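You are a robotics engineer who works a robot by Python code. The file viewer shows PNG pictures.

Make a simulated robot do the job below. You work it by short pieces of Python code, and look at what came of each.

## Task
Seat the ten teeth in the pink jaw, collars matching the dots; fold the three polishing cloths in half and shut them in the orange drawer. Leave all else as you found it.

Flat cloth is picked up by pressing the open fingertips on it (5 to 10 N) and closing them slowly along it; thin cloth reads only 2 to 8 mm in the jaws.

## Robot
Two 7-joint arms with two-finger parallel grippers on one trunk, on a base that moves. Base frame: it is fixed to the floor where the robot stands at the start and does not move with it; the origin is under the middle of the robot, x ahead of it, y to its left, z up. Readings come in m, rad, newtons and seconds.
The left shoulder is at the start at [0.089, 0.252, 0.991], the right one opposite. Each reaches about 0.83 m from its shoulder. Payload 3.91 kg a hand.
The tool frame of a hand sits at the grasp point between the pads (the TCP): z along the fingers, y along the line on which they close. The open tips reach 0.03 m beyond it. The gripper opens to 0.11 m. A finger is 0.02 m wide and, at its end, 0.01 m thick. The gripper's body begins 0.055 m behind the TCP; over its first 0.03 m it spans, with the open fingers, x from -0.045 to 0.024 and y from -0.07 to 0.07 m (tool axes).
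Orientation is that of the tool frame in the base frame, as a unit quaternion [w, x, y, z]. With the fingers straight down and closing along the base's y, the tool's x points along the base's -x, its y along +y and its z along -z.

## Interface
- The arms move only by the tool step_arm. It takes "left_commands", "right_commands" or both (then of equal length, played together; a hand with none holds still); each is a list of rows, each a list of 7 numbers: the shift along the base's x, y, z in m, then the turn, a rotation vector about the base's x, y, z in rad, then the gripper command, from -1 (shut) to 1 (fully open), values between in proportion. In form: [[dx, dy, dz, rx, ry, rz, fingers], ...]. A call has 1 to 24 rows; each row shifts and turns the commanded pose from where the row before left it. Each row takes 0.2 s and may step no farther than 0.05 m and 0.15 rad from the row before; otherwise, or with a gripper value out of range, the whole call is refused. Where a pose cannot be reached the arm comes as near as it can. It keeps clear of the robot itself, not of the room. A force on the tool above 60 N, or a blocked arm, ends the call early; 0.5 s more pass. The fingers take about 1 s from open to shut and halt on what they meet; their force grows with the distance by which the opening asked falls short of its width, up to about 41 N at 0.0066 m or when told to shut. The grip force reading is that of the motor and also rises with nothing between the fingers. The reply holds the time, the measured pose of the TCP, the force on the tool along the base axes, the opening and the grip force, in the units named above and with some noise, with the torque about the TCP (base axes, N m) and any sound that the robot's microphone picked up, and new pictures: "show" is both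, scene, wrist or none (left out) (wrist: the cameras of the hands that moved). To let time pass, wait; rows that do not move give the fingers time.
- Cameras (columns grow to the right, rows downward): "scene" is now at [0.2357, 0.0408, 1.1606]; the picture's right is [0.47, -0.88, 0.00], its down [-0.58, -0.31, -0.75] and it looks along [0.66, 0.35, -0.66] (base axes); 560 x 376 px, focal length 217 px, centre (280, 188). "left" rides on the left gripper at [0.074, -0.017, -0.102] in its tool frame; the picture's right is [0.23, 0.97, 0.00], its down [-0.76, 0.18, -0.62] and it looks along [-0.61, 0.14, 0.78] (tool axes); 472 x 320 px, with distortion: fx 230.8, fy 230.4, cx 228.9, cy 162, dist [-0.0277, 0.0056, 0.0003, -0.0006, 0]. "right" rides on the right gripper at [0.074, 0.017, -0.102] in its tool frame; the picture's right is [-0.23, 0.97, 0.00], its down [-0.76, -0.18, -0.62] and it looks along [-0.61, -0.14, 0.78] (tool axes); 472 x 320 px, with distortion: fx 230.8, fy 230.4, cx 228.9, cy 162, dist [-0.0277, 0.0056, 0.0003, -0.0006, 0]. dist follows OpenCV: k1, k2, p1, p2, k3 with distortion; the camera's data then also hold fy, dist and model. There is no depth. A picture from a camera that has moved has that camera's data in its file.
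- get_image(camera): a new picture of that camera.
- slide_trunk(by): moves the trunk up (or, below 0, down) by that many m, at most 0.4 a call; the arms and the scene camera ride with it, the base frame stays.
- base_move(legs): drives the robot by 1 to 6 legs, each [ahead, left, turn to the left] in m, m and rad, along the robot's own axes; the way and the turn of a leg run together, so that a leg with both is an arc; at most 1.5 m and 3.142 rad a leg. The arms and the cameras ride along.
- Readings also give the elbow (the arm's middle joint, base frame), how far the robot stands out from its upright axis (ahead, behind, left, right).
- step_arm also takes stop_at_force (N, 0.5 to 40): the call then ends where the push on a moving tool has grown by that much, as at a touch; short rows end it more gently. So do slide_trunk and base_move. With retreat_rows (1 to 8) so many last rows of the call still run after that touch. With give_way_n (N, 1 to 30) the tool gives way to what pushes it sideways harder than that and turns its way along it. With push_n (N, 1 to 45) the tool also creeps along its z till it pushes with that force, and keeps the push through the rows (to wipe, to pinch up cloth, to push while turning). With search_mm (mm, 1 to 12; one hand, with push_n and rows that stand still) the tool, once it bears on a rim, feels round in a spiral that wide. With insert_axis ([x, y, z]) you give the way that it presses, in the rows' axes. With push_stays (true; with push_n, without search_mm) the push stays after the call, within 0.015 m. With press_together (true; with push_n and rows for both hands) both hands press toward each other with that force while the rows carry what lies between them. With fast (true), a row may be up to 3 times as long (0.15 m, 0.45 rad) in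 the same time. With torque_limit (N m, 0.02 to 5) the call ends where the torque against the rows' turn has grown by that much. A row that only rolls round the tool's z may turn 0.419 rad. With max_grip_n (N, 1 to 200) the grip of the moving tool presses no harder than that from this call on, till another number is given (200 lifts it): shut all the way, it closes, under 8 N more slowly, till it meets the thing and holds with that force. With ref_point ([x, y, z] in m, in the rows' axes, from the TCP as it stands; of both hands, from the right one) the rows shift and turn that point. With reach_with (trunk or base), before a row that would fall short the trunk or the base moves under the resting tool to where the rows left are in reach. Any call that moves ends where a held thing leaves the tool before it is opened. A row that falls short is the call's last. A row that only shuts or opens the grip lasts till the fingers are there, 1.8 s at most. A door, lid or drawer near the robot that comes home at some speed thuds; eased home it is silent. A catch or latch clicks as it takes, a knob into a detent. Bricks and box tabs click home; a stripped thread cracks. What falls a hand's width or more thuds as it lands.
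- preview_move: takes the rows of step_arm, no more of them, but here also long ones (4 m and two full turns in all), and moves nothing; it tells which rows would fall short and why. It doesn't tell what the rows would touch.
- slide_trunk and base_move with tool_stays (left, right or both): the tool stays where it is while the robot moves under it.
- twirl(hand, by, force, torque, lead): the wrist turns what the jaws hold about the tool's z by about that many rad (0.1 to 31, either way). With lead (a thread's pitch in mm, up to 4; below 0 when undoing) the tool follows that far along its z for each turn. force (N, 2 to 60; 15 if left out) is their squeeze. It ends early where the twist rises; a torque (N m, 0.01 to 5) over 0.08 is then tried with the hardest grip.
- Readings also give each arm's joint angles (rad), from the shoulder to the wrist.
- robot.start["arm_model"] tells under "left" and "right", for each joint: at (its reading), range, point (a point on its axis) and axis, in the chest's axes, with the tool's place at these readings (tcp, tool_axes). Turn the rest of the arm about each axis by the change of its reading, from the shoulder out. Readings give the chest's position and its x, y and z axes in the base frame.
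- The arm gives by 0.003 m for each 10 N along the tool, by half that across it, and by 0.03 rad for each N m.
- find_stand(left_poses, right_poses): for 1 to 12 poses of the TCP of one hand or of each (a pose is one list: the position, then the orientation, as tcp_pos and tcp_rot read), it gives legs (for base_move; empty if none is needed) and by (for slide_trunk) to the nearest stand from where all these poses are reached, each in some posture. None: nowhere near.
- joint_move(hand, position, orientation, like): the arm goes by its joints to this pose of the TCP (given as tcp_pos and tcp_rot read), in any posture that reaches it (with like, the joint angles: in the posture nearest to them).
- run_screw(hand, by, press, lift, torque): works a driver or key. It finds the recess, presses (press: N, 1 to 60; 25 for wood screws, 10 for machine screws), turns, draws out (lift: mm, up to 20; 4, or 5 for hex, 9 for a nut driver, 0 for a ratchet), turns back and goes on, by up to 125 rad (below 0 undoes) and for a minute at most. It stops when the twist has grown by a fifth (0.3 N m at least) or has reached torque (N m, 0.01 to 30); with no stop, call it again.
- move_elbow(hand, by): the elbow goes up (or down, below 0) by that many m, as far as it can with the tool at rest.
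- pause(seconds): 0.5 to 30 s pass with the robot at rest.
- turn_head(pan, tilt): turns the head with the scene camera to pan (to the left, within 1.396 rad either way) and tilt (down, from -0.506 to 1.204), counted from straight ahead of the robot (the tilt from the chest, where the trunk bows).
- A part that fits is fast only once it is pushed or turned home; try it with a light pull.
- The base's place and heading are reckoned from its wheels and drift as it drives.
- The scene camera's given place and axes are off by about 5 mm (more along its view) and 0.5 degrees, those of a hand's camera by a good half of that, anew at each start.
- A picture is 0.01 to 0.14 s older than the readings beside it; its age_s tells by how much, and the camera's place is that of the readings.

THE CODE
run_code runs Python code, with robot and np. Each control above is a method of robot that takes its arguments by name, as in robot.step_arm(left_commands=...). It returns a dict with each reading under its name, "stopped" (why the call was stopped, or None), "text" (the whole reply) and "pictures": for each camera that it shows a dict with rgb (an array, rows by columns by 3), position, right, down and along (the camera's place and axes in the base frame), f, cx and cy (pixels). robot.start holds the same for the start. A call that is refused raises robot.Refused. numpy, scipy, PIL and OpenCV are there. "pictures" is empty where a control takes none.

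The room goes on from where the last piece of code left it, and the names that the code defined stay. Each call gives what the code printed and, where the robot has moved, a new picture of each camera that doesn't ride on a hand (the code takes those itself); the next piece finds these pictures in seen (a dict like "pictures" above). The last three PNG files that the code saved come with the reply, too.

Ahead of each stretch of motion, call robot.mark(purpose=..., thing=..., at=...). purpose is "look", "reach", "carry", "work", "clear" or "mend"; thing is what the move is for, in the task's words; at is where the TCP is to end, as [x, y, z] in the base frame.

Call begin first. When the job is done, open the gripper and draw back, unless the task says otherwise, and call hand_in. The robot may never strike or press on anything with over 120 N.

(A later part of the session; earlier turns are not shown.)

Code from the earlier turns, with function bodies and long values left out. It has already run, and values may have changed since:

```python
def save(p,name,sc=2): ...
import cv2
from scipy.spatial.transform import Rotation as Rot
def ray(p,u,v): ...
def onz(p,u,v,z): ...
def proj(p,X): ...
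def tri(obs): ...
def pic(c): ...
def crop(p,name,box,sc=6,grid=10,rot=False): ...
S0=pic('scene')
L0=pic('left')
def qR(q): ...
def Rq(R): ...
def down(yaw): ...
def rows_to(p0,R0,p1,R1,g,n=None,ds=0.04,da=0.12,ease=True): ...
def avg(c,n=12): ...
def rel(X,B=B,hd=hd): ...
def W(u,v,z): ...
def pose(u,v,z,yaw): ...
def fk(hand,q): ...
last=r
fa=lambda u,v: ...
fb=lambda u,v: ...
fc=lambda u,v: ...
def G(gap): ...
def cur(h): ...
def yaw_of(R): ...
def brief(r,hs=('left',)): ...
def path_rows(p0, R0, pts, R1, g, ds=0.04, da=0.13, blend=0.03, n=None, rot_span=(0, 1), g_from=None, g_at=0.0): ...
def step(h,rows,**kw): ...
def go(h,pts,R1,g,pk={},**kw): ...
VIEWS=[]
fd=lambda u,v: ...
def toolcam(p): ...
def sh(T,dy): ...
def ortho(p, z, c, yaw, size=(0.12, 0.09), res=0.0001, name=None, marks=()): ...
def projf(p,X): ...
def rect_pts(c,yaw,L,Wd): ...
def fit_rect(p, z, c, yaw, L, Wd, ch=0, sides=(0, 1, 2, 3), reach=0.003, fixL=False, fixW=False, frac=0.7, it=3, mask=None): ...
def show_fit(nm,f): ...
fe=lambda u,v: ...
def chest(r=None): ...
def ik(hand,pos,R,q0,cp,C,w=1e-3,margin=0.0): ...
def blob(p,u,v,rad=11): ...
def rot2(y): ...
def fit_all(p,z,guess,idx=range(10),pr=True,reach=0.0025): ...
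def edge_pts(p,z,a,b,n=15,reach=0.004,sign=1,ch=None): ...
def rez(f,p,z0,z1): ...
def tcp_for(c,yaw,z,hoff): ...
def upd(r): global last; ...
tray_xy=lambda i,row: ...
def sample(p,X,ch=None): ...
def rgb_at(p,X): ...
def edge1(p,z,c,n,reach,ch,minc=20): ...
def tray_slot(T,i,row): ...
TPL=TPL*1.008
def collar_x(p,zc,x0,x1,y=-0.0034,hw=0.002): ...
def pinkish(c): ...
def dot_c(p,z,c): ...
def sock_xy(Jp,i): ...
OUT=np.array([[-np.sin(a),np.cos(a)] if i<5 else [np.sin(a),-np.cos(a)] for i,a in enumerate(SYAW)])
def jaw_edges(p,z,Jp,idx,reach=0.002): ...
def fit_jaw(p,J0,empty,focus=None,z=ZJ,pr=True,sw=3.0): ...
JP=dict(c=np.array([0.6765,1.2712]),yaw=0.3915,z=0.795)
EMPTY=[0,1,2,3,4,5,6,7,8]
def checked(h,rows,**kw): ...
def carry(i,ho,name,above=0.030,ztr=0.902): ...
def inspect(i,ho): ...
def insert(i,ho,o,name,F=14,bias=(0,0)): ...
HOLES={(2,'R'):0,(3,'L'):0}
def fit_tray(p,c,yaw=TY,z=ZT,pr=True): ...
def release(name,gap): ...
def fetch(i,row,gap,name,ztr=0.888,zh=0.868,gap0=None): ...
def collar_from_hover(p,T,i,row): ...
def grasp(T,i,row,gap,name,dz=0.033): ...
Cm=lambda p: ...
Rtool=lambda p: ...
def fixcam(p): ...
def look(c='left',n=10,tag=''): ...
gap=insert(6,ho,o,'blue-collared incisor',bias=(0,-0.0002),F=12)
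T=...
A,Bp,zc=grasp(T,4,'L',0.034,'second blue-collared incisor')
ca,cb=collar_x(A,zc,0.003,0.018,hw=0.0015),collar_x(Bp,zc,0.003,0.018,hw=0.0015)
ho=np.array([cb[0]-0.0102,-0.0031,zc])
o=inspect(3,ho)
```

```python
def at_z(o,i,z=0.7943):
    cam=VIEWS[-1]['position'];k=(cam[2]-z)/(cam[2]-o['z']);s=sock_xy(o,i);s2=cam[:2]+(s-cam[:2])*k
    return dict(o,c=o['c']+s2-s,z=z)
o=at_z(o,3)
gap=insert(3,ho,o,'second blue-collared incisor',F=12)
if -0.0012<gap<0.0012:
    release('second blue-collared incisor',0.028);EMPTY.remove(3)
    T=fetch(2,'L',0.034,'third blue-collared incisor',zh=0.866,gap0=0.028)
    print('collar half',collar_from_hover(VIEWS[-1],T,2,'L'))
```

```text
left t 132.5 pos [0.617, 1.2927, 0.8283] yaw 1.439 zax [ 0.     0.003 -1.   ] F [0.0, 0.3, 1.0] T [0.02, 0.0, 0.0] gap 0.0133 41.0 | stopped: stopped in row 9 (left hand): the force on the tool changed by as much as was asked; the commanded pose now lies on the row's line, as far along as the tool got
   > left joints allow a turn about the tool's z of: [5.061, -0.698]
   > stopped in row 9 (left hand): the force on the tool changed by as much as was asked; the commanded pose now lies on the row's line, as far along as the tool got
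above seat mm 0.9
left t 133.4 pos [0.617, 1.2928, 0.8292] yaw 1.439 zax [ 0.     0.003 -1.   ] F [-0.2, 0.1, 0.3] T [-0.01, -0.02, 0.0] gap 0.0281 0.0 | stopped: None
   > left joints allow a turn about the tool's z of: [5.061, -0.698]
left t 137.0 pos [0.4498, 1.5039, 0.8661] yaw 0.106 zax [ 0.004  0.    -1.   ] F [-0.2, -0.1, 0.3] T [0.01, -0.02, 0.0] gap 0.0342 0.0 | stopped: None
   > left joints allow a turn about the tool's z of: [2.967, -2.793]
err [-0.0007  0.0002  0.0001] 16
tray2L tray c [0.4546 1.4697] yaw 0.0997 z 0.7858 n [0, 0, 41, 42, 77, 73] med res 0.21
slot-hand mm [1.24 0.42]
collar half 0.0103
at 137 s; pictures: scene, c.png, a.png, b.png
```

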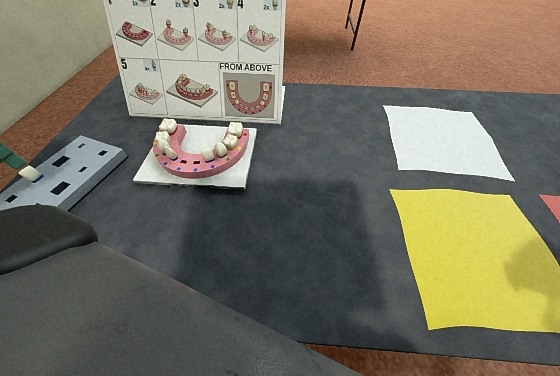

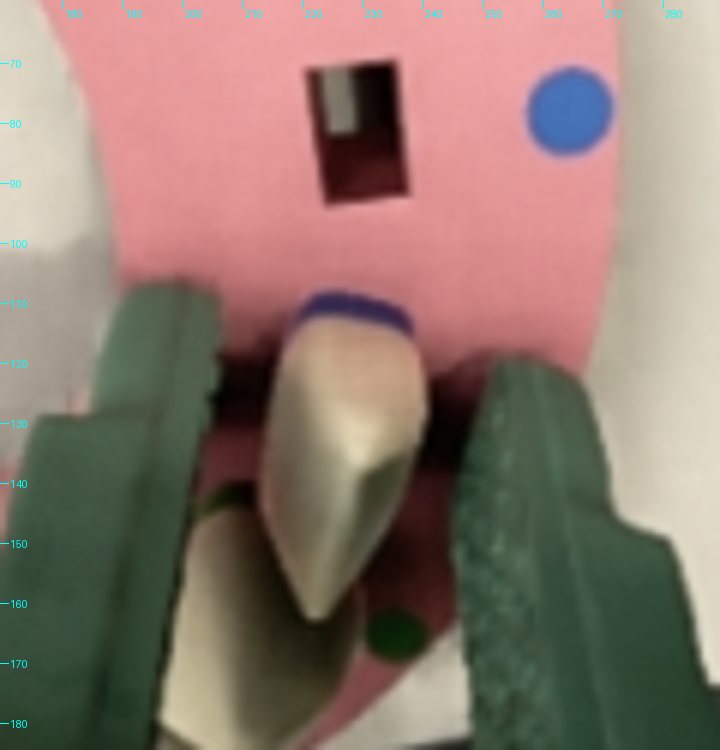

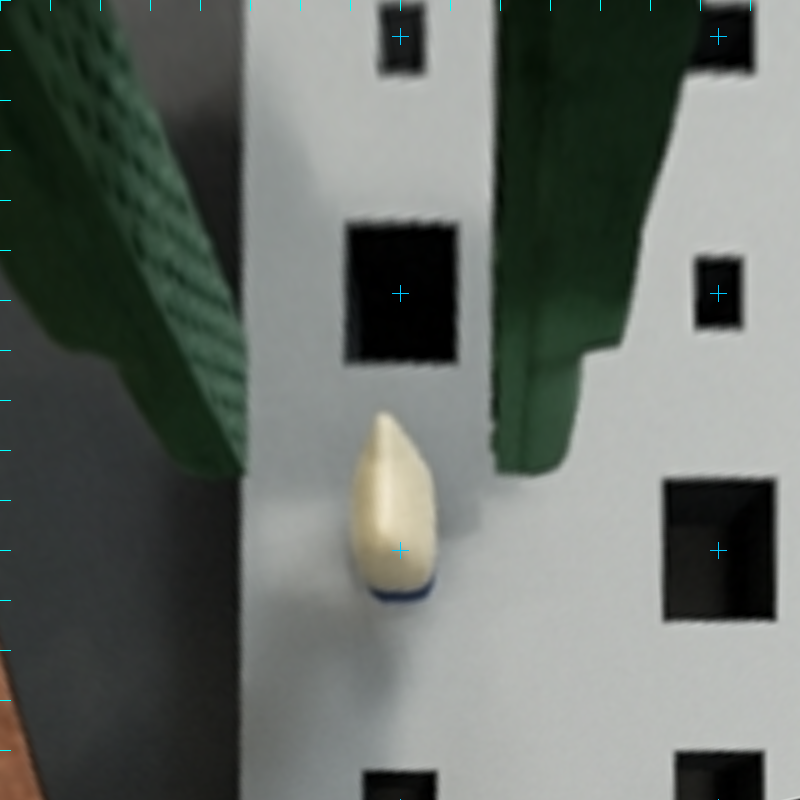

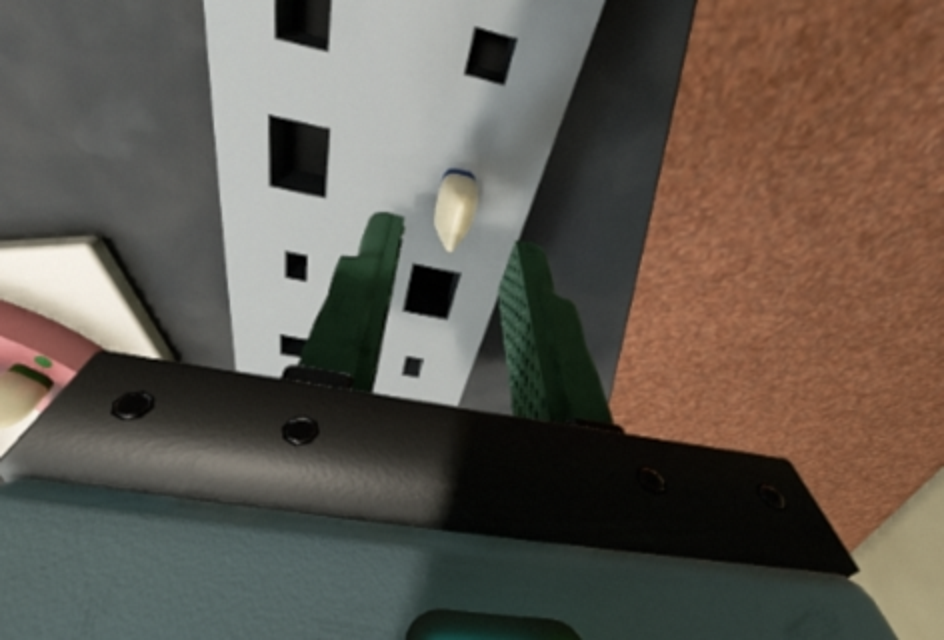

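```python
A,Bp,zc=grasp(T,2,'L',0.034,'third blue-collared incisor');HOLES[(2,'L')]=3
ca,cb=collar_x(A,zc,0.003,0.018,hw=0.0015),collar_x(Bp,zc,0.003,0.018,hw=0.0015);print(zc,ca,cb)
ho=np.array([cb[0]-0.0102,-0.0031,zc]);print(ho)
assert abs(ho[0])<0.002 and 0.010<last['left_finger_gap']<0.018
JP['c']=np.array([0.6778,1.2738]);JP['z']=0.7945
carry(4,ho,'third blue-collared incisor',ztr=0.905);o=inspect(4,ho)
```

```text
left t 138.1 pos [0.4514, 1.504, 0.8188] yaw 0.106 zax [ 0.004  0.    -1.   ] F [0.3, 0.1, 0.8] T [-0.01, 0.04, 0.0] gap 0.0342 0.1 | stopped: None
   > left joints allow a turn about the tool's z of: [2.967, -2.967]
err [ 0.0004 -0.0004  0.    ]
left t 138.9 pos [0.4514, 1.504, 0.8188] yaw 0.106 zax [ 0.004  0.    -1.   ] F [0.4, 0.0, 0.3] T [0.0, 0.06, 0.0] gap 0.0133 40.5 | stopped: None
   > left joints allow a turn about the tool's z of: [2.967, -2.967]
0.033036438873578544 (0.009899999999999999, array([14., 26., 54.])) (0.009749999999999998, array([13., 25., 53.]))
[-0.0005 -0.0031  0.033 ]
left t 143.2 pos [0.6181, 1.2645, 0.8566] yaw 1.783 zax [ 0.001 -0.006 -1.   ] F [-0.4, -0.1, -0.2] T [0.01, -0.05, -0.01] gap 0.0133 40.6 | stopped: None
   > left joints allow a turn about the tool's z of: [5.585, -0.349]
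err [ 0.      0.0002 -0.0009] 19
hover4 jaw c [0.6779 1.2747] yaw 0.3872 z 0.7940 edges {4: 17, 5: 28} dots [4, 5] med 0.09
   socket 4 [0.6211 1.2666] side res [None, 0.04, 0.11, -0.14]
root [0.6211 1.2653 0.8086] socket-root (tool fwd,left) mm [ 1.21 -0.27] yaw diff -0.0002
at 143 s; pictures: scene, c.png, a.png, b.png
```

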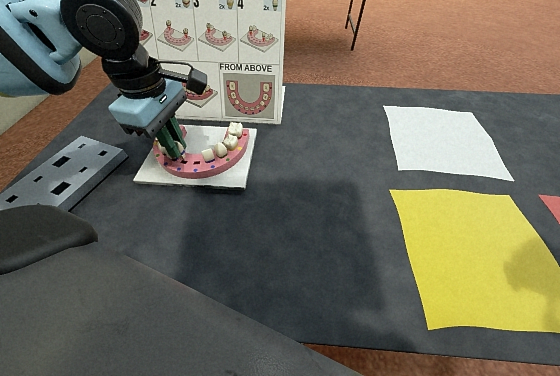

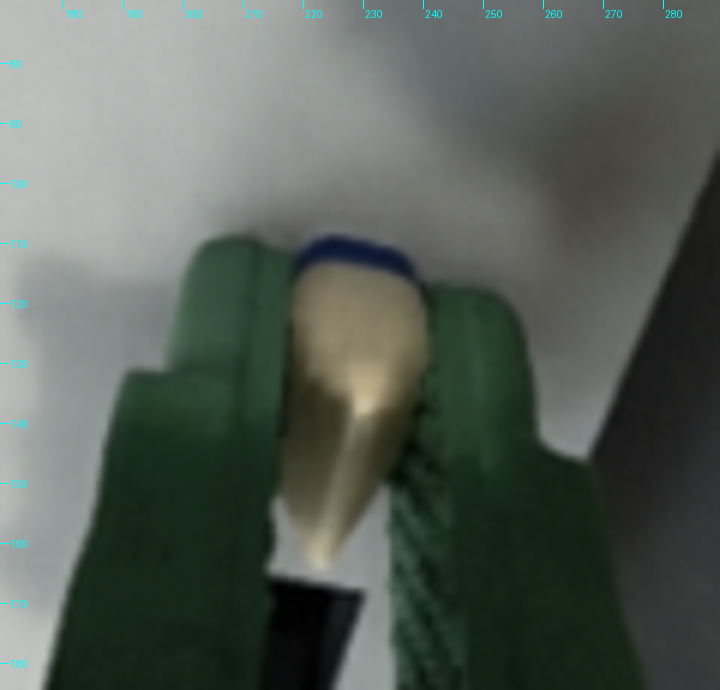

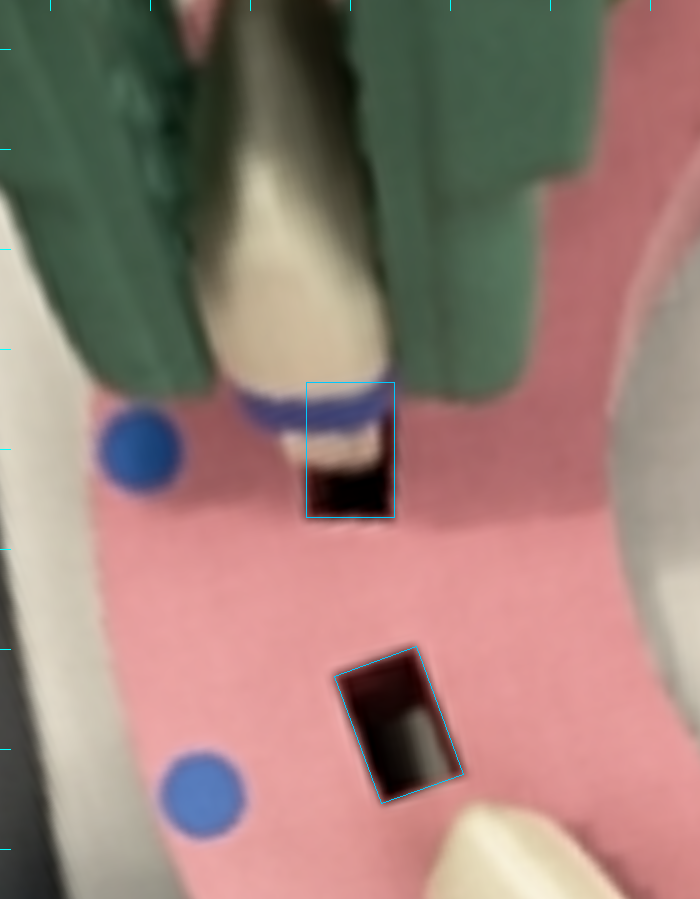

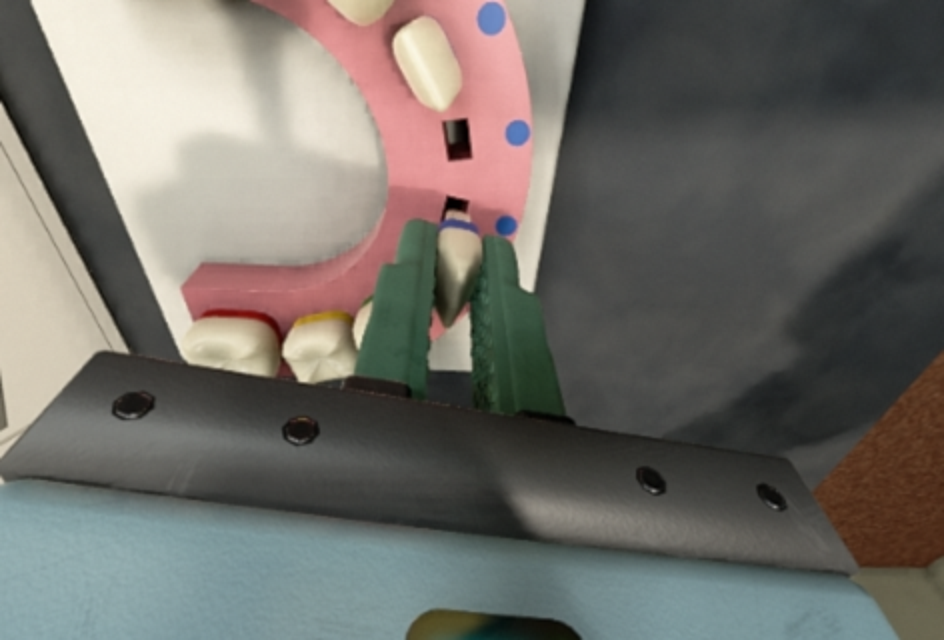

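```python
o=at_z(o,4)
gap=insert(4,ho,o,'third blue-collared incisor',F=12)
if -0.0012<gap<0.0014:
    release('third blue-collared incisor',0.028);EMPTY.remove(4)
    T=fetch(0,'R',0.034,'last blue-collared incisor',zh=0.866,gap0=0.028)
    print('collar half',collar_from_hover(VIEWS[-1],T,0,'R'))
```

```text
left t 145.5 pos [0.6179, 1.2651, 0.8276] yaw 1.783 zax [ 0.002 -0.001 -1.   ] F [-0.2, -0.2, 1.3] T [0.02, 0.02, 0.0] gap 0.0133 41.0 | stopped: stopped in row 9 (left hand): the force on the tool changed by as much as was asked; the commanded pose now lies on the row's line, as far along as the tool got
   > left joints allow a turn about the tool's z of: [5.585, -0.349]
   > stopped in row 9 (left hand): the force on the tool changed by as much as was asked; the commanded pose now lies on the row's line, as far along as the tool got
above seat mm 0.3
left t 146.4 pos [0.6179, 1.2654, 0.8283] yaw 1.783 zax [ 0.002 -0.001 -1.   ] F [-0.1, 0.1, 0.3] T [-0.01, -0.01, 0.0] gap 0.0281 0.1 | stopped: None
   > left joints allow a turn about the tool's z of: [5.585, -0.349]
left t 150.4 pos [0.3542, 1.4303, 0.867] yaw 0.106 zax [ 0.002  0.004 -1.   ] F [0.0, -0.1, 0.3] T [0.02, 0.0, -0.01] gap 0.0342 0.2 | stopped: None
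   > left joints allow a turn about the tool's z of: [3.142, -2.793]
err [-0.0003  0.      0.001 ] 18
tray0R tray c [0.4539 1.4681] yaw 0.0969 z 0.7860 n [0, 31, 24, 10, 37, 40] med res 0.11
slot-hand mm [-0.01 -0.86]
collar half 0.0102
at 150 s; pictures: scene, c.png, a.png, b.png
```

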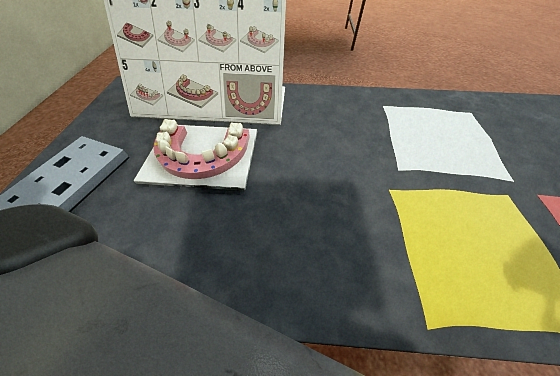

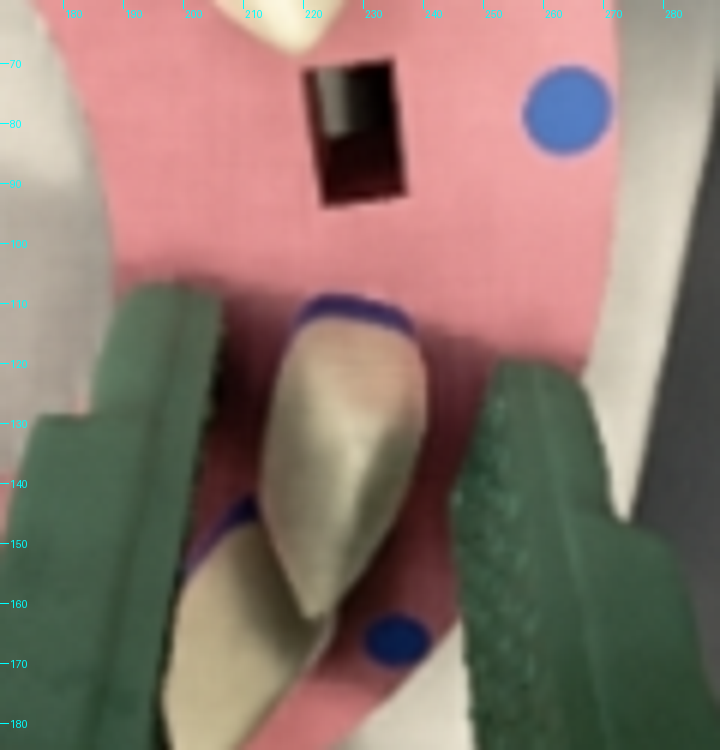

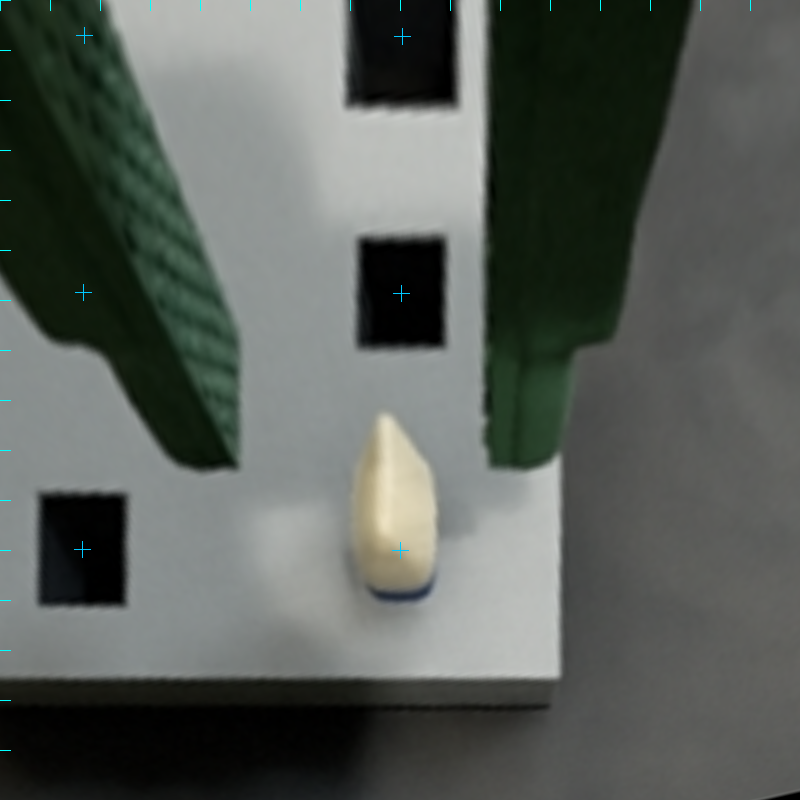

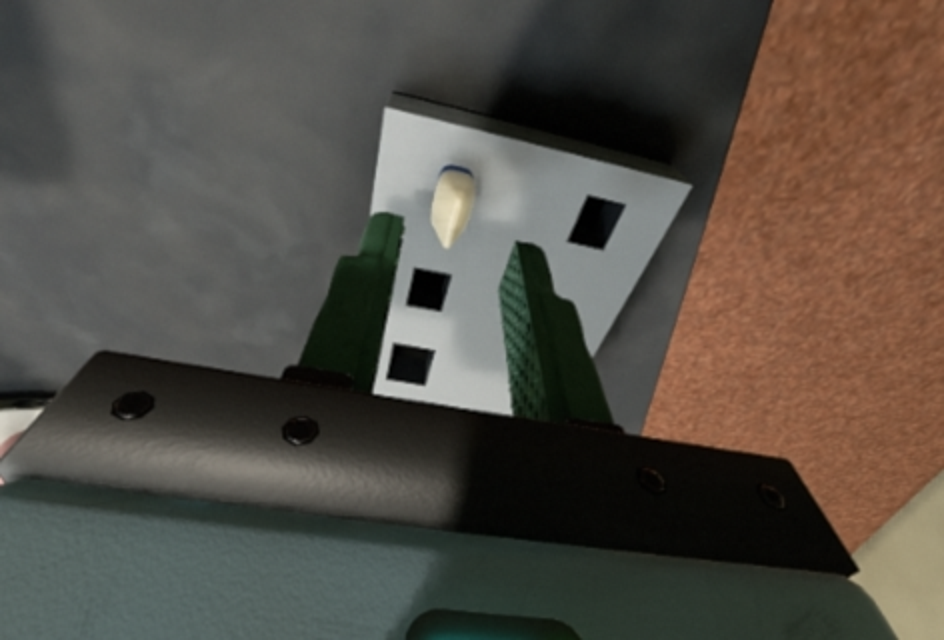

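```python
A,Bp,zc=grasp(T,0,'R',0.034,'last blue-collared incisor');HOLES[(0,'R')]=3
ca,cb=collar_x(A,zc,0.003,0.018,hw=0.0015),collar_x(Bp,zc,0.003,0.018,hw=0.0015);print(zc,ca,cb)
ho=np.array([cb[0]-0.0102,-0.0031,zc]);print(ho)
assert abs(ho[0])<0.002 and 0.010<last['left_finger_gap']<0.018
JP['c']=np.array([0.6729,1.2717]);JP['z']=0.7944;JP['yaw']=0.3905
carry(5,ho,'last blue-collared incisor',ztr=0.905);o=inspect(5,ho)
```

```text
left t 151.6 pos [0.3543, 1.4297, 0.8186] yaw 0.108 zax [ 0.002  0.004 -1.   ] F [-0.1, -0.4, 0.6] T [0.06, -0.01, 0.0] gap 0.0342 0.0 | stopped: None
   > left joints allow a turn about the tool's z of: [2.967, -2.793]
err [ 0.      0.0003 -0.0004]
left t 152.3 pos [0.3543, 1.4296, 0.8185] yaw 0.108 zax [ 0.002  0.004 -1.   ] F [-0.3, -0.1, 0.1] T [0.01, -0.03, 0.0] gap 0.0133 41.2 | stopped: None
   > left joints allow a turn about the tool's z of: [2.967, -2.793]
0.032544021414158575 (0.009749999999999998, array([13., 25., 53.])) (0.0096, array([13., 25., 52.]))
[-0.0006 -0.0031  0.0325]
left t 155.7 pos [0.6292, 1.2391, 0.8569] yaw -1.003 zax [-0.004  0.    -1.   ] F [0.0, -0.1, 0.4] T [0.02, 0.01, 0.0] gap 0.0133 40.9 | stopped: None
   > left joints allow a turn about the tool's z of: [2.793, -3.142]
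err [ 0.0002 -0.0007 -0.    ] 15
hover5 jaw c [0.6732 1.2707] yaw 0.3913 z 0.7925 edges {5: 16} dots [4, 5] med 0.08
   socket 5 [0.6271 1.2366] side res [None, 0.06, -0.02, 0.06]
root [0.6267 1.2369 0.8094] socket-root (tool fwd,left) mm [0.49 0.12] yaw diff -0.0014
at 156 s; pictures: scene, c.png, a.png, b.png
```

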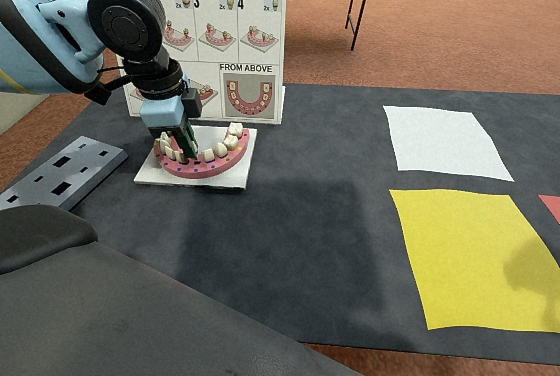

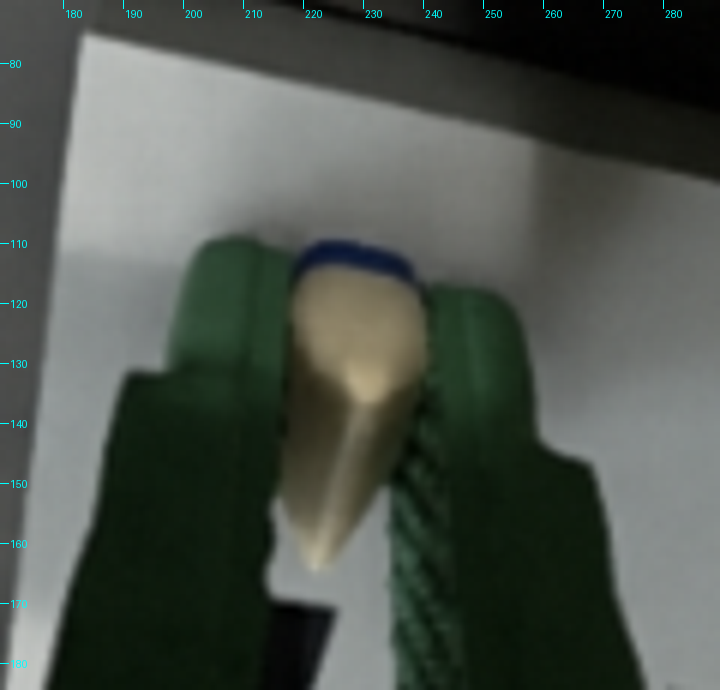

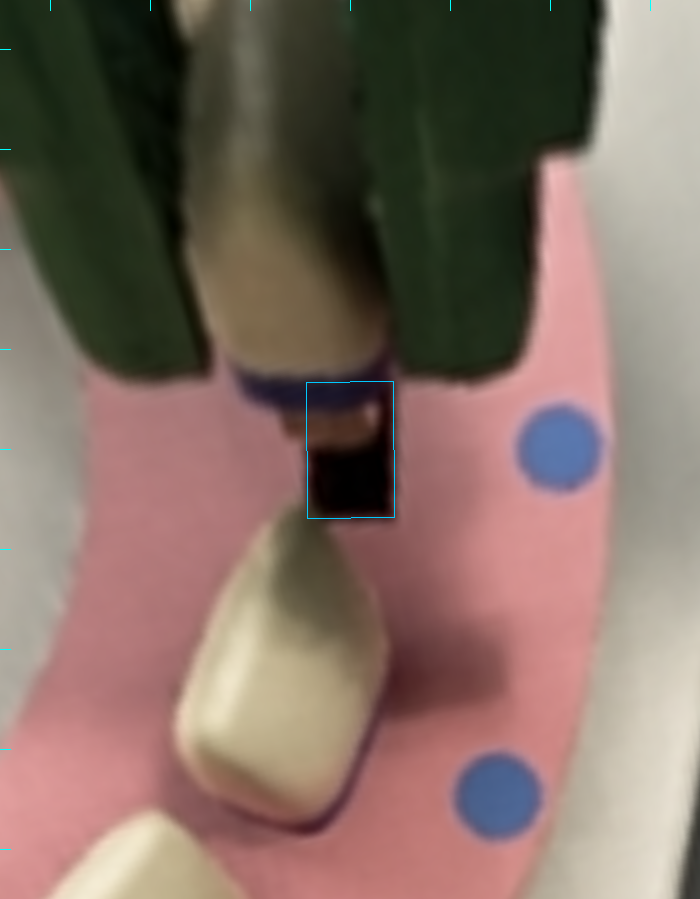

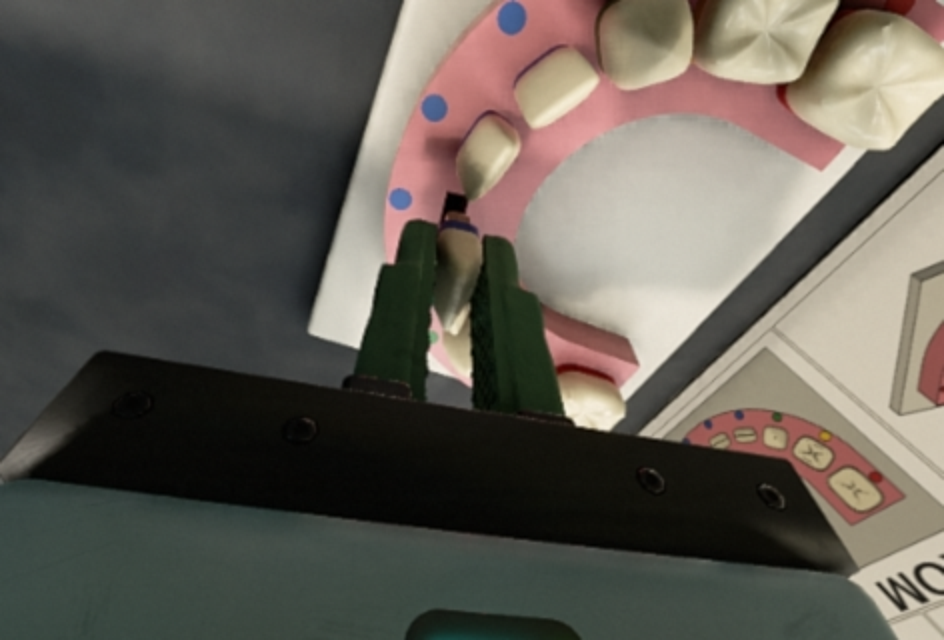

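```python
o=at_z(o,5,0.7940)
gap=insert(5,ho,o,'last blue-collared incisor',F=12)
if -0.0012<gap<0.0014:
    release('last blue-collared incisor',0.028);EMPTY.remove(5)
    p0,R0=cur('left')
    t=np.array([0.575,1.255,0.915])
    robot.mark(purpose='clear',thing='pink jaw',at=list(t))
    rows=[[0,0,0.008,0,0,0,G(0.028)],[0,0,0.02,0,0,0,G(0.028)]]+path_rows(p0+[0,0,0.028],R0,[[p0[0],p0[1],0.905],t],down(0.39),G(0.05),blend=0.02,rot_span=(0.2,1),da=0.145,g_from=G(0.028),g_at=0.4)
    checked('left',rows)
    LJ=look(tag='jawdone');crop(LJ,'a.png',(90,20,390,200),4,0)
    S8=look('scene');crop(S8,'b.png',(125,105,265,195),8,0)
```

```text
left t 158.0 pos [0.6293, 1.2393, 0.8272] yaw -1.002 zax [ 0.002 -0.001 -1.   ] F [-0.5, -0.5, 3.7] T [0.04, 0.04, 0.0] gap 0.0133 41.0 | stopped: stopped in row 9 (left hand): the force on the tool changed by as much as was asked; the commanded pose now lies on the row's line, as far along as the tool got
   > left joints allow a turn about the tool's z of: [2.793, -3.142]
   > stopped in row 9 (left hand): the force on the tool changed by as much as was asked; the commanded pose now lies on the row's line, as far along as the tool got
above seat mm 0.7
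left t 158.9 pos [0.6293, 1.2394, 0.8277] yaw -1.002 zax [ 0.002 -0.001 -1.   ] F [0.2, 0.1, 0.3] T [-0.01, 0.03, 0.0] gap 0.0281 0.0 | stopped: None
   > left joints allow a turn about the tool's z of: [2.793, -3.142]
left t 162.6 pos [0.5752, 1.255, 0.9147] yaw 0.387 zax [-0.002 -0.002 -1.   ] F [0.1, -0.2, 0.2] T [0.04, 0.02, 0.0] gap 0.0502 0.1 | stopped: None
   > left joints allow a turn about the tool's z of: [4.189, -1.745]
at 163 s; pictures: scene, c.png, a.png, b.png
```

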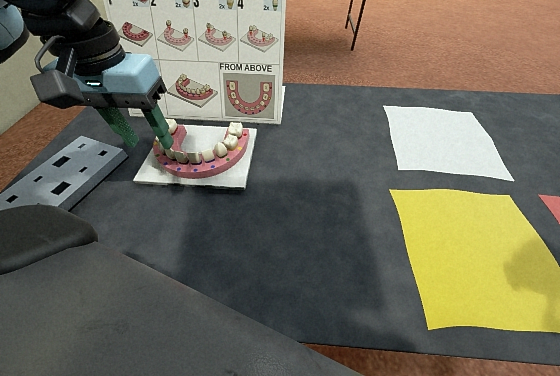

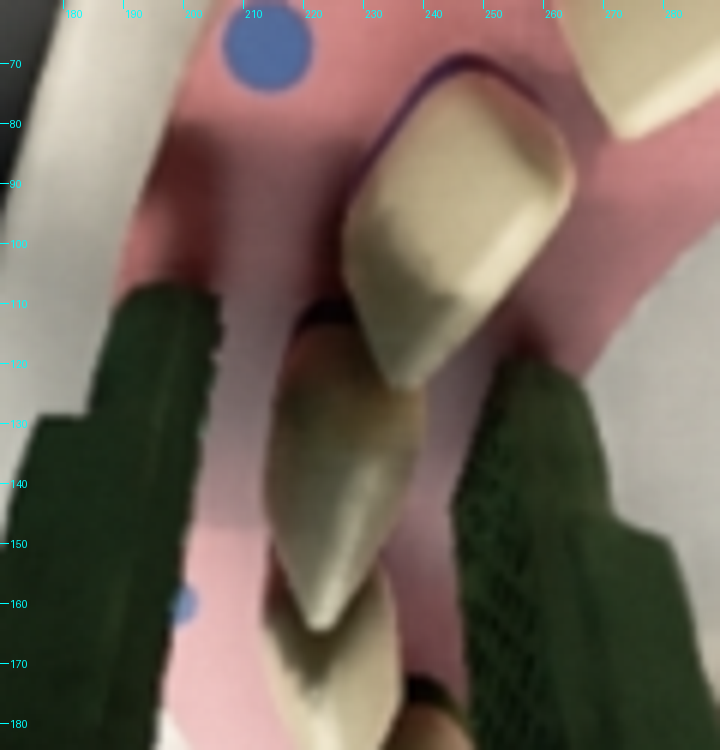

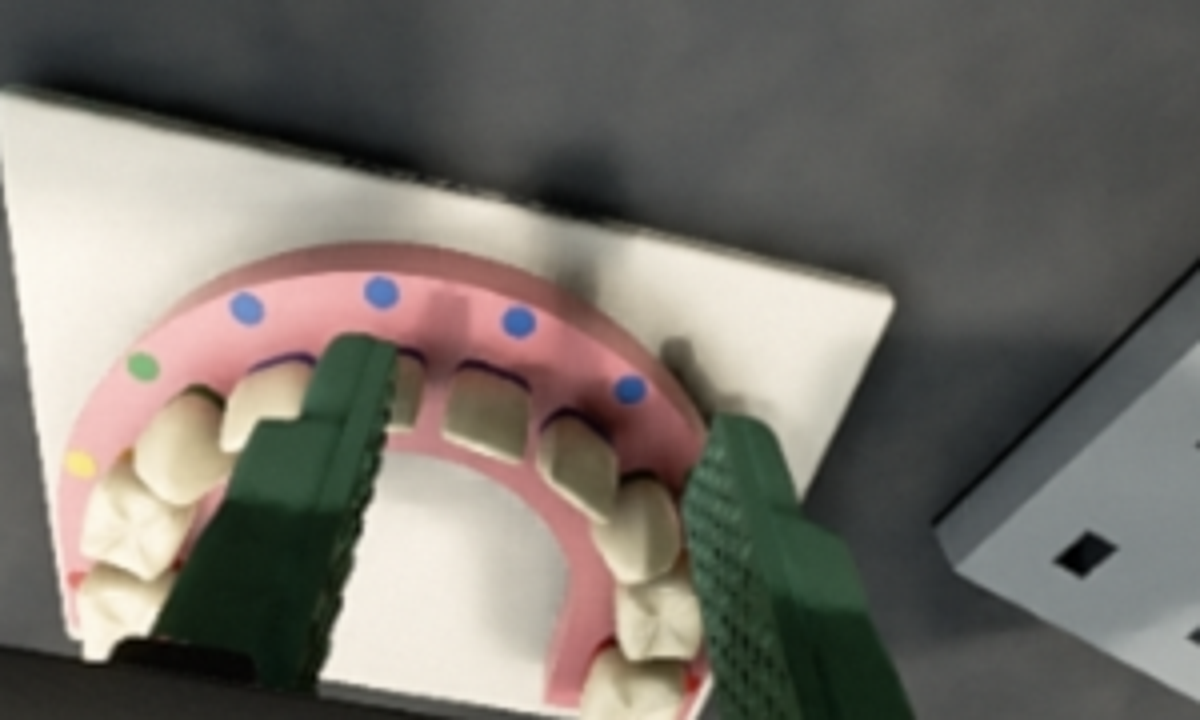

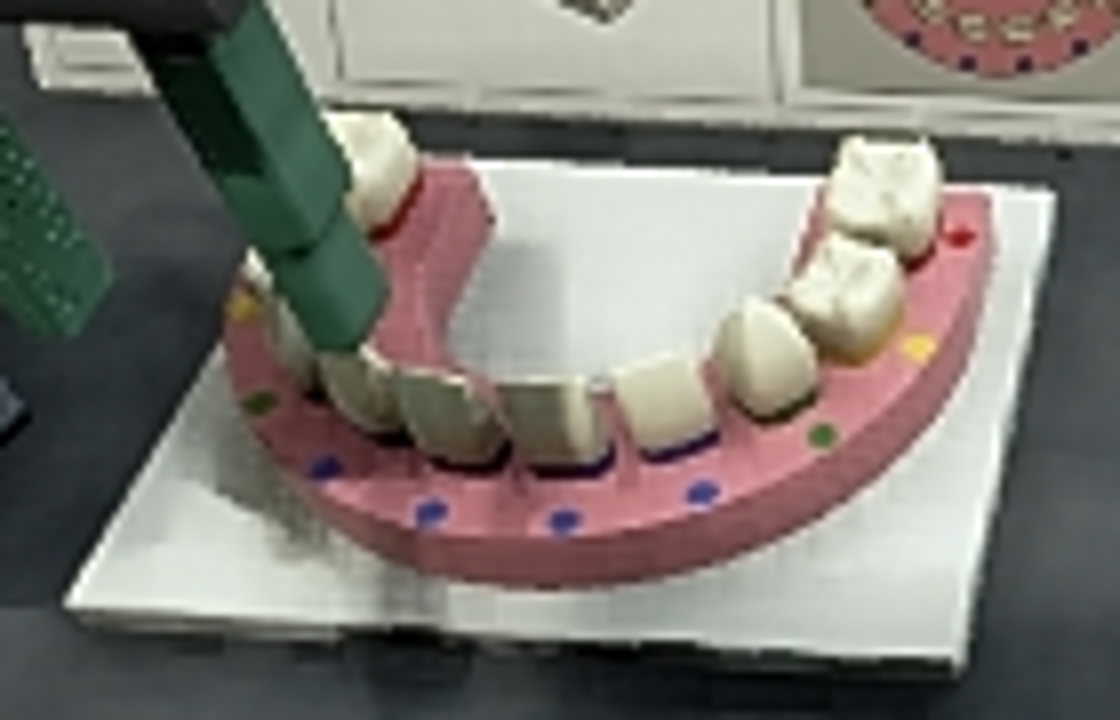

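```python
ZTAB=0.762
Jm=dict(c=np.array([0.6762,1.2715]),yaw=0.391)
for i,uv in {3:(325,467),4:(431,513),5:(565,521),6:(702,493),7:(822,436),8:(918,347),9:(958,237)}.items():
    X=onz(S8,125+uv[0]/8-.5,105+uv[1]/8-.5,0.7945);print(i,(X[:2]-(Jm['c']+rot2(0.391)@(TPL[i]+OUT[i]*0.0209)))*1000)
def cloth_mask(p,col):
    f=p['f32'] if 'f32' in p else p['rgb'].astype(np.float32);R_,G_,B_=f[...,0],f[...,1],f[...,2]
    if col=='yellow': m=(R_>70)&(G_>0.75*R_)&(B_<0.6*G_)&(G_<1.15*R_)
    if col=='red': m=(R_>90)&(G_<0.56*R_)&(B_>0.85*G_)
    if col=='white': m=(f.min(2)>135)&(np.ptp(f,axis=2)<28)
    return m
def cloth_quad(p,col,seed,z=ZTAB+0.002):
    m=cloth_mask(p,col).astype(np.uint8);m=cv2.morphologyEx(m,cv2.MORPH_CLOSE,np.ones((3,3)))
    n,lab=cv2.connectedComponents(m);m=(lab==lab[seed[1],seed[0]]).astype(np.uint8)
    c=max(cv2.findContours(m,cv2.RETR_EXTERNAL,cv2.CHAIN_APPROX_NONE)[0],key=len)[:,0]
    return np.array([onz(p,u,v,z)[:2] for u,v in c])
def corners(P,yaw):
    Q=P@rot2(yaw);return np.array([P[np.argmax(Q@d)] for d in((1,1),(1,-1),(-1,-1),(-1,1))])
a=onz(S8,305,344,ZTAB);b=onz(S8,555,356,ZTAB);print('edge',a,b,np.arctan2(b[0]-a[0],-(b[1]-a[1])))
for nm,sd in(('white',(440,140)),('yellow',(450,260))):
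    c=corners(cloth_quad(S8,nm,sd),0.39);print(nm,c.round(4).tolist(),np.linalg.norm(c-np.roll(c,1,0),axis=1))
# start picture, in a table frame whose origin is the front right corner
O0=onz(S0,642/2,346/2,ZTAB);e=onz(S0,0,311/2,ZTAB)-O0;y0=np.arctan2(e[1],e[0])-np.pi/2;print(O0,y0)
tf0=lambda X:np.r_[(np.array(X)[:2]-O0[:2])@rot2(y0),np.array(X)[2:]]
for nm,sd in(('white',(218,108)),('yellow',(190,140)),('red',(262,145))):
    c=corners(cloth_quad(S0,nm,sd),y0);print(nm,[tf0(x).round(3).tolist() for x in c])
print('handle',tf0([0.6247,0.4856,0.6863]),tf0([0.6821,0.349,0.6853]),'label',tf0([0.5742,0.5989,0.7077]))
crop(S0,'a.png',(155,160,325,210),7,10);crop(L0,'b.png',(90,140,330,215),5,10);save(S8,'c.png')
```

```text
3 [ 3.6216 10.8438]
4 [2.6966 9.0424]
5 [3.2945 8.1398]
6 [3.994  7.9528]
7 [4.5441 7.6876]
8 [5.3743 7.484 ]
9 [6.5988 9.0352]
edge [0.4473 0.9062 0.762 ] [0.5939 0.59   0.762 ] 0.4343150126816706
white [[1.0837, 0.9288], [1.1645, 0.6962], [0.9303, 0.6111], [0.8461, 0.8456]] [0.2517 0.2463 0.2492 0.2491]
yellow [[0.7809, 0.8491], [0.8795, 0.6281], [0.6313, 0.5808], [0.5457, 0.7535]] [0.2539 0.242  0.2526 0.1927]
[0.7552 0.1772 0.762 ] 0.3984583544128739
white [[0.593, 0.578], [0.586, 0.332], [0.333, 0.338], [0.351, 0.589]]
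yellow [[47.894, 56.664], [57.28, -46.667], [-0.441, -0.307], [47.894, 56.664]]
red [[47.894, 56.664], [57.28, -46.667], [-0.441, -0.307], [47.894, 56.664]]
handle [-0.0006  0.3349  0.6863] [-0.0007  0.1867  0.6853] label [-0.0032  0.4589  0.7077]
at 163 s; pictures: a.png, b.png, c.png
```

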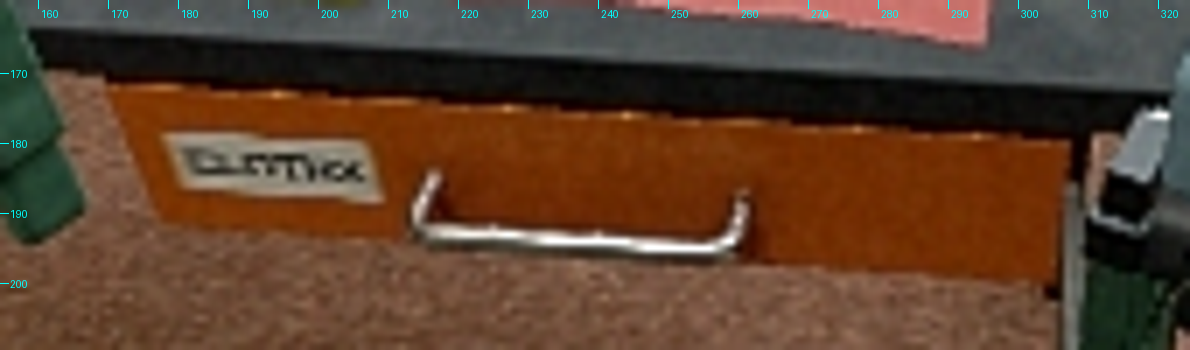

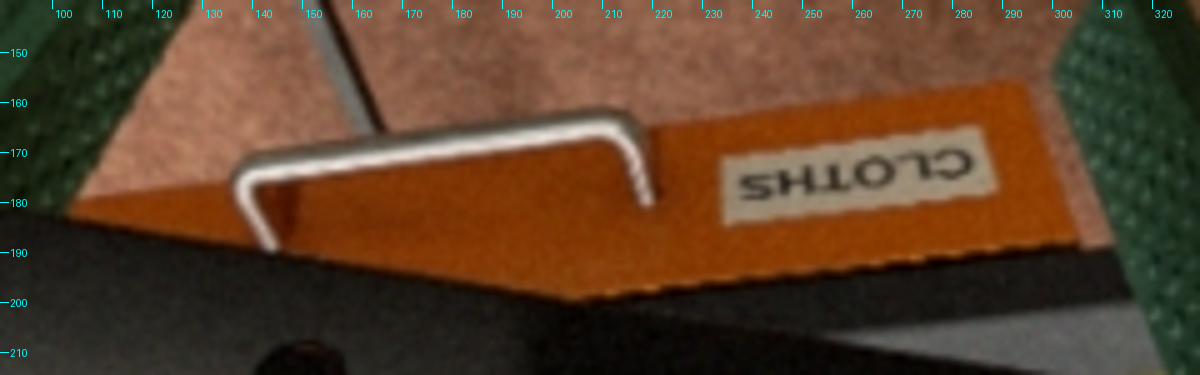

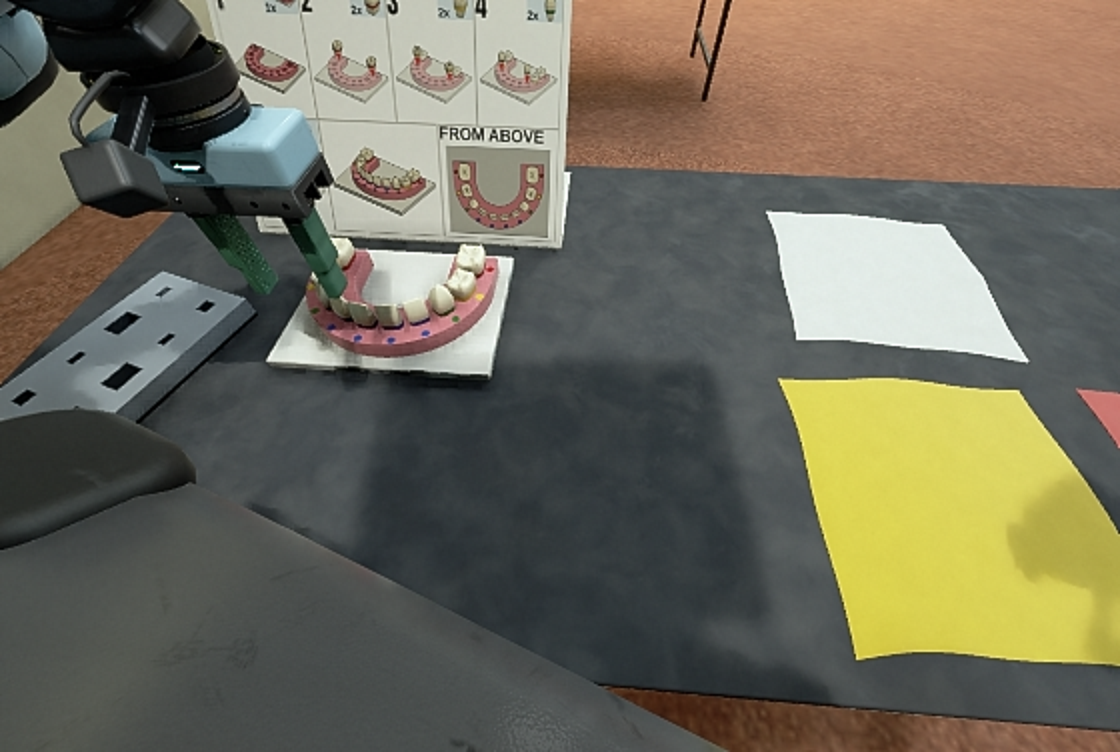

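```python
TH=0.395;TO=np.array([0.7475,0.159])
def TW_(u,v,z): return np.r_[TO+rot2(TH)@np.array([u,v]),z]
def TF(X): X=np.array(X,float);return np.r_[(X[:2]-TO)@rot2(TH),X[2:]]
cp,C=chest();hb=np.arctan2(-C[0,1],C[1,1]);print(hb,cp,last['robot x, y, heading'])
# robot-frame IK (base at origin, heading 0)
cp0=np.array([0.072,0,1.005]);C0=rot2(-hb);C0=Rot.from_euler('z',-hb).as_matrix()@C
def tilt(yaw,t,head=0.0): # fingers lean forward by t
    return Rot.from_rotvec(-t*np.array([-np.sin(head),np.cos(head),0]))*down(yaw)
print(tilt(0,0.5).apply([0,0,1]))
seeds={'Lnorm':('left',[2.3,0.3,-1.6,1.5,1.72,-1.63,-0.5],-1,1),'Lflip':('left',[-0.7,2.3,1.5,1.6,1.7,-1.6,-0.5],-1,1),
'R_in':('right',[2.3,0.3,-1.5,1.5,-1.4,1.7,0],-1,-1),'R_out_a':('right',[2.3,0.3,-1.5,1.5,-1.4,1.7,-2.9],1,-1),'R_out_b':('right',[2.3,0.3,-1.5,1.5,1.75,-1.7,0],1,-1)}
for nm,(h,q0,sy,sd) in seeds.items():
    print(nm)
    for x,z,t in((0.655,0.79,0),(0.655,0.93,0),(0.5,0.9,0),(0.45,0.68,0),(0.42,0.68,0.6),(0.33,0.79,0.6)):
        q,e,el=ik(h,[x,0.1*sd,z],tilt(sy*np.pi/2,t),np.array(q0),cp0,C0);print('  ',x,z,t,q.round(2),'err %.3f'%e,el.round(2))
print(last['left_joint angles'],last['right_joint angles'])
```

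```text
0.07546811104372113 [0.2796 0.8976 1.0065] [0.2091, 0.8879, 0.075]
[ 0.4794  0.     -0.8776]
Lnorm
   0.655 0.79 0 [ 2.22  0.23 -1.65  1.03  1.63 -1.51 -0.77] err 0.000 [0.42 0.3  1.  ]
   0.655 0.93 0 [ 2.42  0.18 -1.57  0.92  1.72 -1.73 -0.82] err 0.000 [0.41 0.28 1.07]
   0.5 0.9 0 [ 2.4   0.5  -1.54  1.78  1.77 -1.66 -0.28] err 0.000 [0.39 0.39 1.06]
   0.45 0.68 0 [ 2.03  0.53 -1.76  1.94  1.33 -1.37 -0.12] err 0.000 [0.39 0.39 0.94]
   0.42 0.68 0.6 [ 1.88  0.54 -1.86  2.31  0.49 -1.62  0.3 ] err 0.000 [0.37 0.4  0.89]
   0.33 0.79 0.6 [ 2.05  0.3  -1.66  2.51  0.98 -2.01  0.58] err 0.184 [0.41 0.32 0.94]
Lflip
   0.655 0.79 0 [-0.98  2.57  1.57  1.52  1.52 -1.3  -0.62] err 0.372 [0.38 0.41 0.98]
   0.655 0.93 0 [-0.72  2.57  1.57  1.5   1.72 -1.43 -0.64] err 0.404 [0.38 0.41 1.06]
   0.5 0.9 0 [-0.71  2.57  1.57  1.85  1.79 -1.58 -0.29] err 0.090 [0.38 0.41 1.06]
   0.45 0.68 0 [-1.15  2.57  1.43  1.97  1.3  -1.38 -0.14] err 0.050 [0.38 0.41 0.93]
   0.42 0.68 0.6 [-1.15  2.57  1.19  2.34  0.51 -1.5   0.35] err 0.066 [0.37 0.41 0.92]
   0.33 0.79 0.6 [-1.12  2.57  1.57  2.51  1.   -1.75  0.3 ] err 0.296 [0.38 0.41 0.94]
R_in
   0.655 0.79 0 [ 2.19  0.23 -1.6   1.03 -1.56  1.54 -0.77] err 0.000 [ 0.42 -0.3   0.99]
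   0.655 0.93 0 [ 2.39  0.18 -1.51  0.92 -1.47  1.76 -0.82] err 0.000 [ 0.41 -0.28  1.06]
   0.5 0.9 0 [ 2.33  0.5  -1.45  1.78 -1.41  1.73 -0.27] err 0.000 [ 0.39 -0.38  1.04]
   0.45 0.68 0 [ 2.02  0.53 -1.74  1.94 -1.82  1.39 -0.12] err 0.000 [ 0.38 -0.39  0.93]
   0.42 0.68 0.6 [ 1.97  0.51 -1.95  2.31 -2.62  1.57  0.38] err 0.000 [ 0.38 -0.39  0.91]
   0.33 0.79 0.6 [ 2.05  0.3  -1.66  2.51 -2.16  2.01  0.58] err 0.183 [ 0.41 -0.32  0.94]
R_out_a
   0.655 0.79 0 [ 2.77  0.11 -2.56  1.68 -1.57  0.57 -3.  ] err 0.546 [ 0.38 -0.27  1.15]
   0.655 0.93 0 [ 2.65  0.37 -1.91  1.65 -1.57  1.27 -3.  ] err 0.677 [ 0.38 -0.35  1.12]
   0.5 0.9 0 [ 2.15  0.43 -1.21  1.92 -1.57  1.94 -3.  ] err 0.310 [ 0.4  -0.37  0.99]
   0.45 0.68 0 [ 2.63  0.16 -2.5   2.01 -1.57  0.65 -3.  ] err 0.092 [ 0.4  -0.29  1.11]
   0.42 0.68 0.6 [ 2.03  0.49 -2.01  2.31 -2.6   1.54 -2.71] err 0.000 [ 0.39 -0.38  0.93]
   0.33 0.79 0.6 [ 2.05  0.3  -1.66  2.51 -2.16  2.01 -2.56] err 0.183 [ 0.41 -0.32  0.94]
R_out_b
   0.655 0.79 0 [ 2.19  0.23 -1.61  1.03  1.58 -1.54 -0.77] err 0.000 [ 0.42 -0.3   0.99]
   0.655 0.93 0 [ 2.4   0.18 -1.52  0.92  1.67 -1.76 -0.82] err 0.000 [ 0.41 -0.28  1.06]
   0.5 0.9 0 [ 2.34  0.5  -1.45  1.78  1.73 -1.72 -0.27] err 0.000 [ 0.39 -0.38  1.04]
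   0.45 0.68 0 [ 2.02  0.53 -1.74  1.94  1.33 -1.39 -0.12] err 0.000 [ 0.38 -0.39  0.93]
   0.42 0.68 0.6 [ 1.97  0.51 -1.95  2.31  0.52 -1.57  0.38] err 0.000 [ 0.38 -0.39  0.91]
   0.33 0.79 0.6 [ 2.97 -0.09 -2.24  2.51  1.22 -1.04  1.04] err 0.183 [ 0.34 -0.2   1.21]
[-0.546, 1.845, 1.513, 2.234, 1.861, -1.758, 1.274] [2.311, 1.297, -1.365, 2.138, -1.374, 1.819, -2.274]
at 163 s; pictures: none, as the robot has not moved
```

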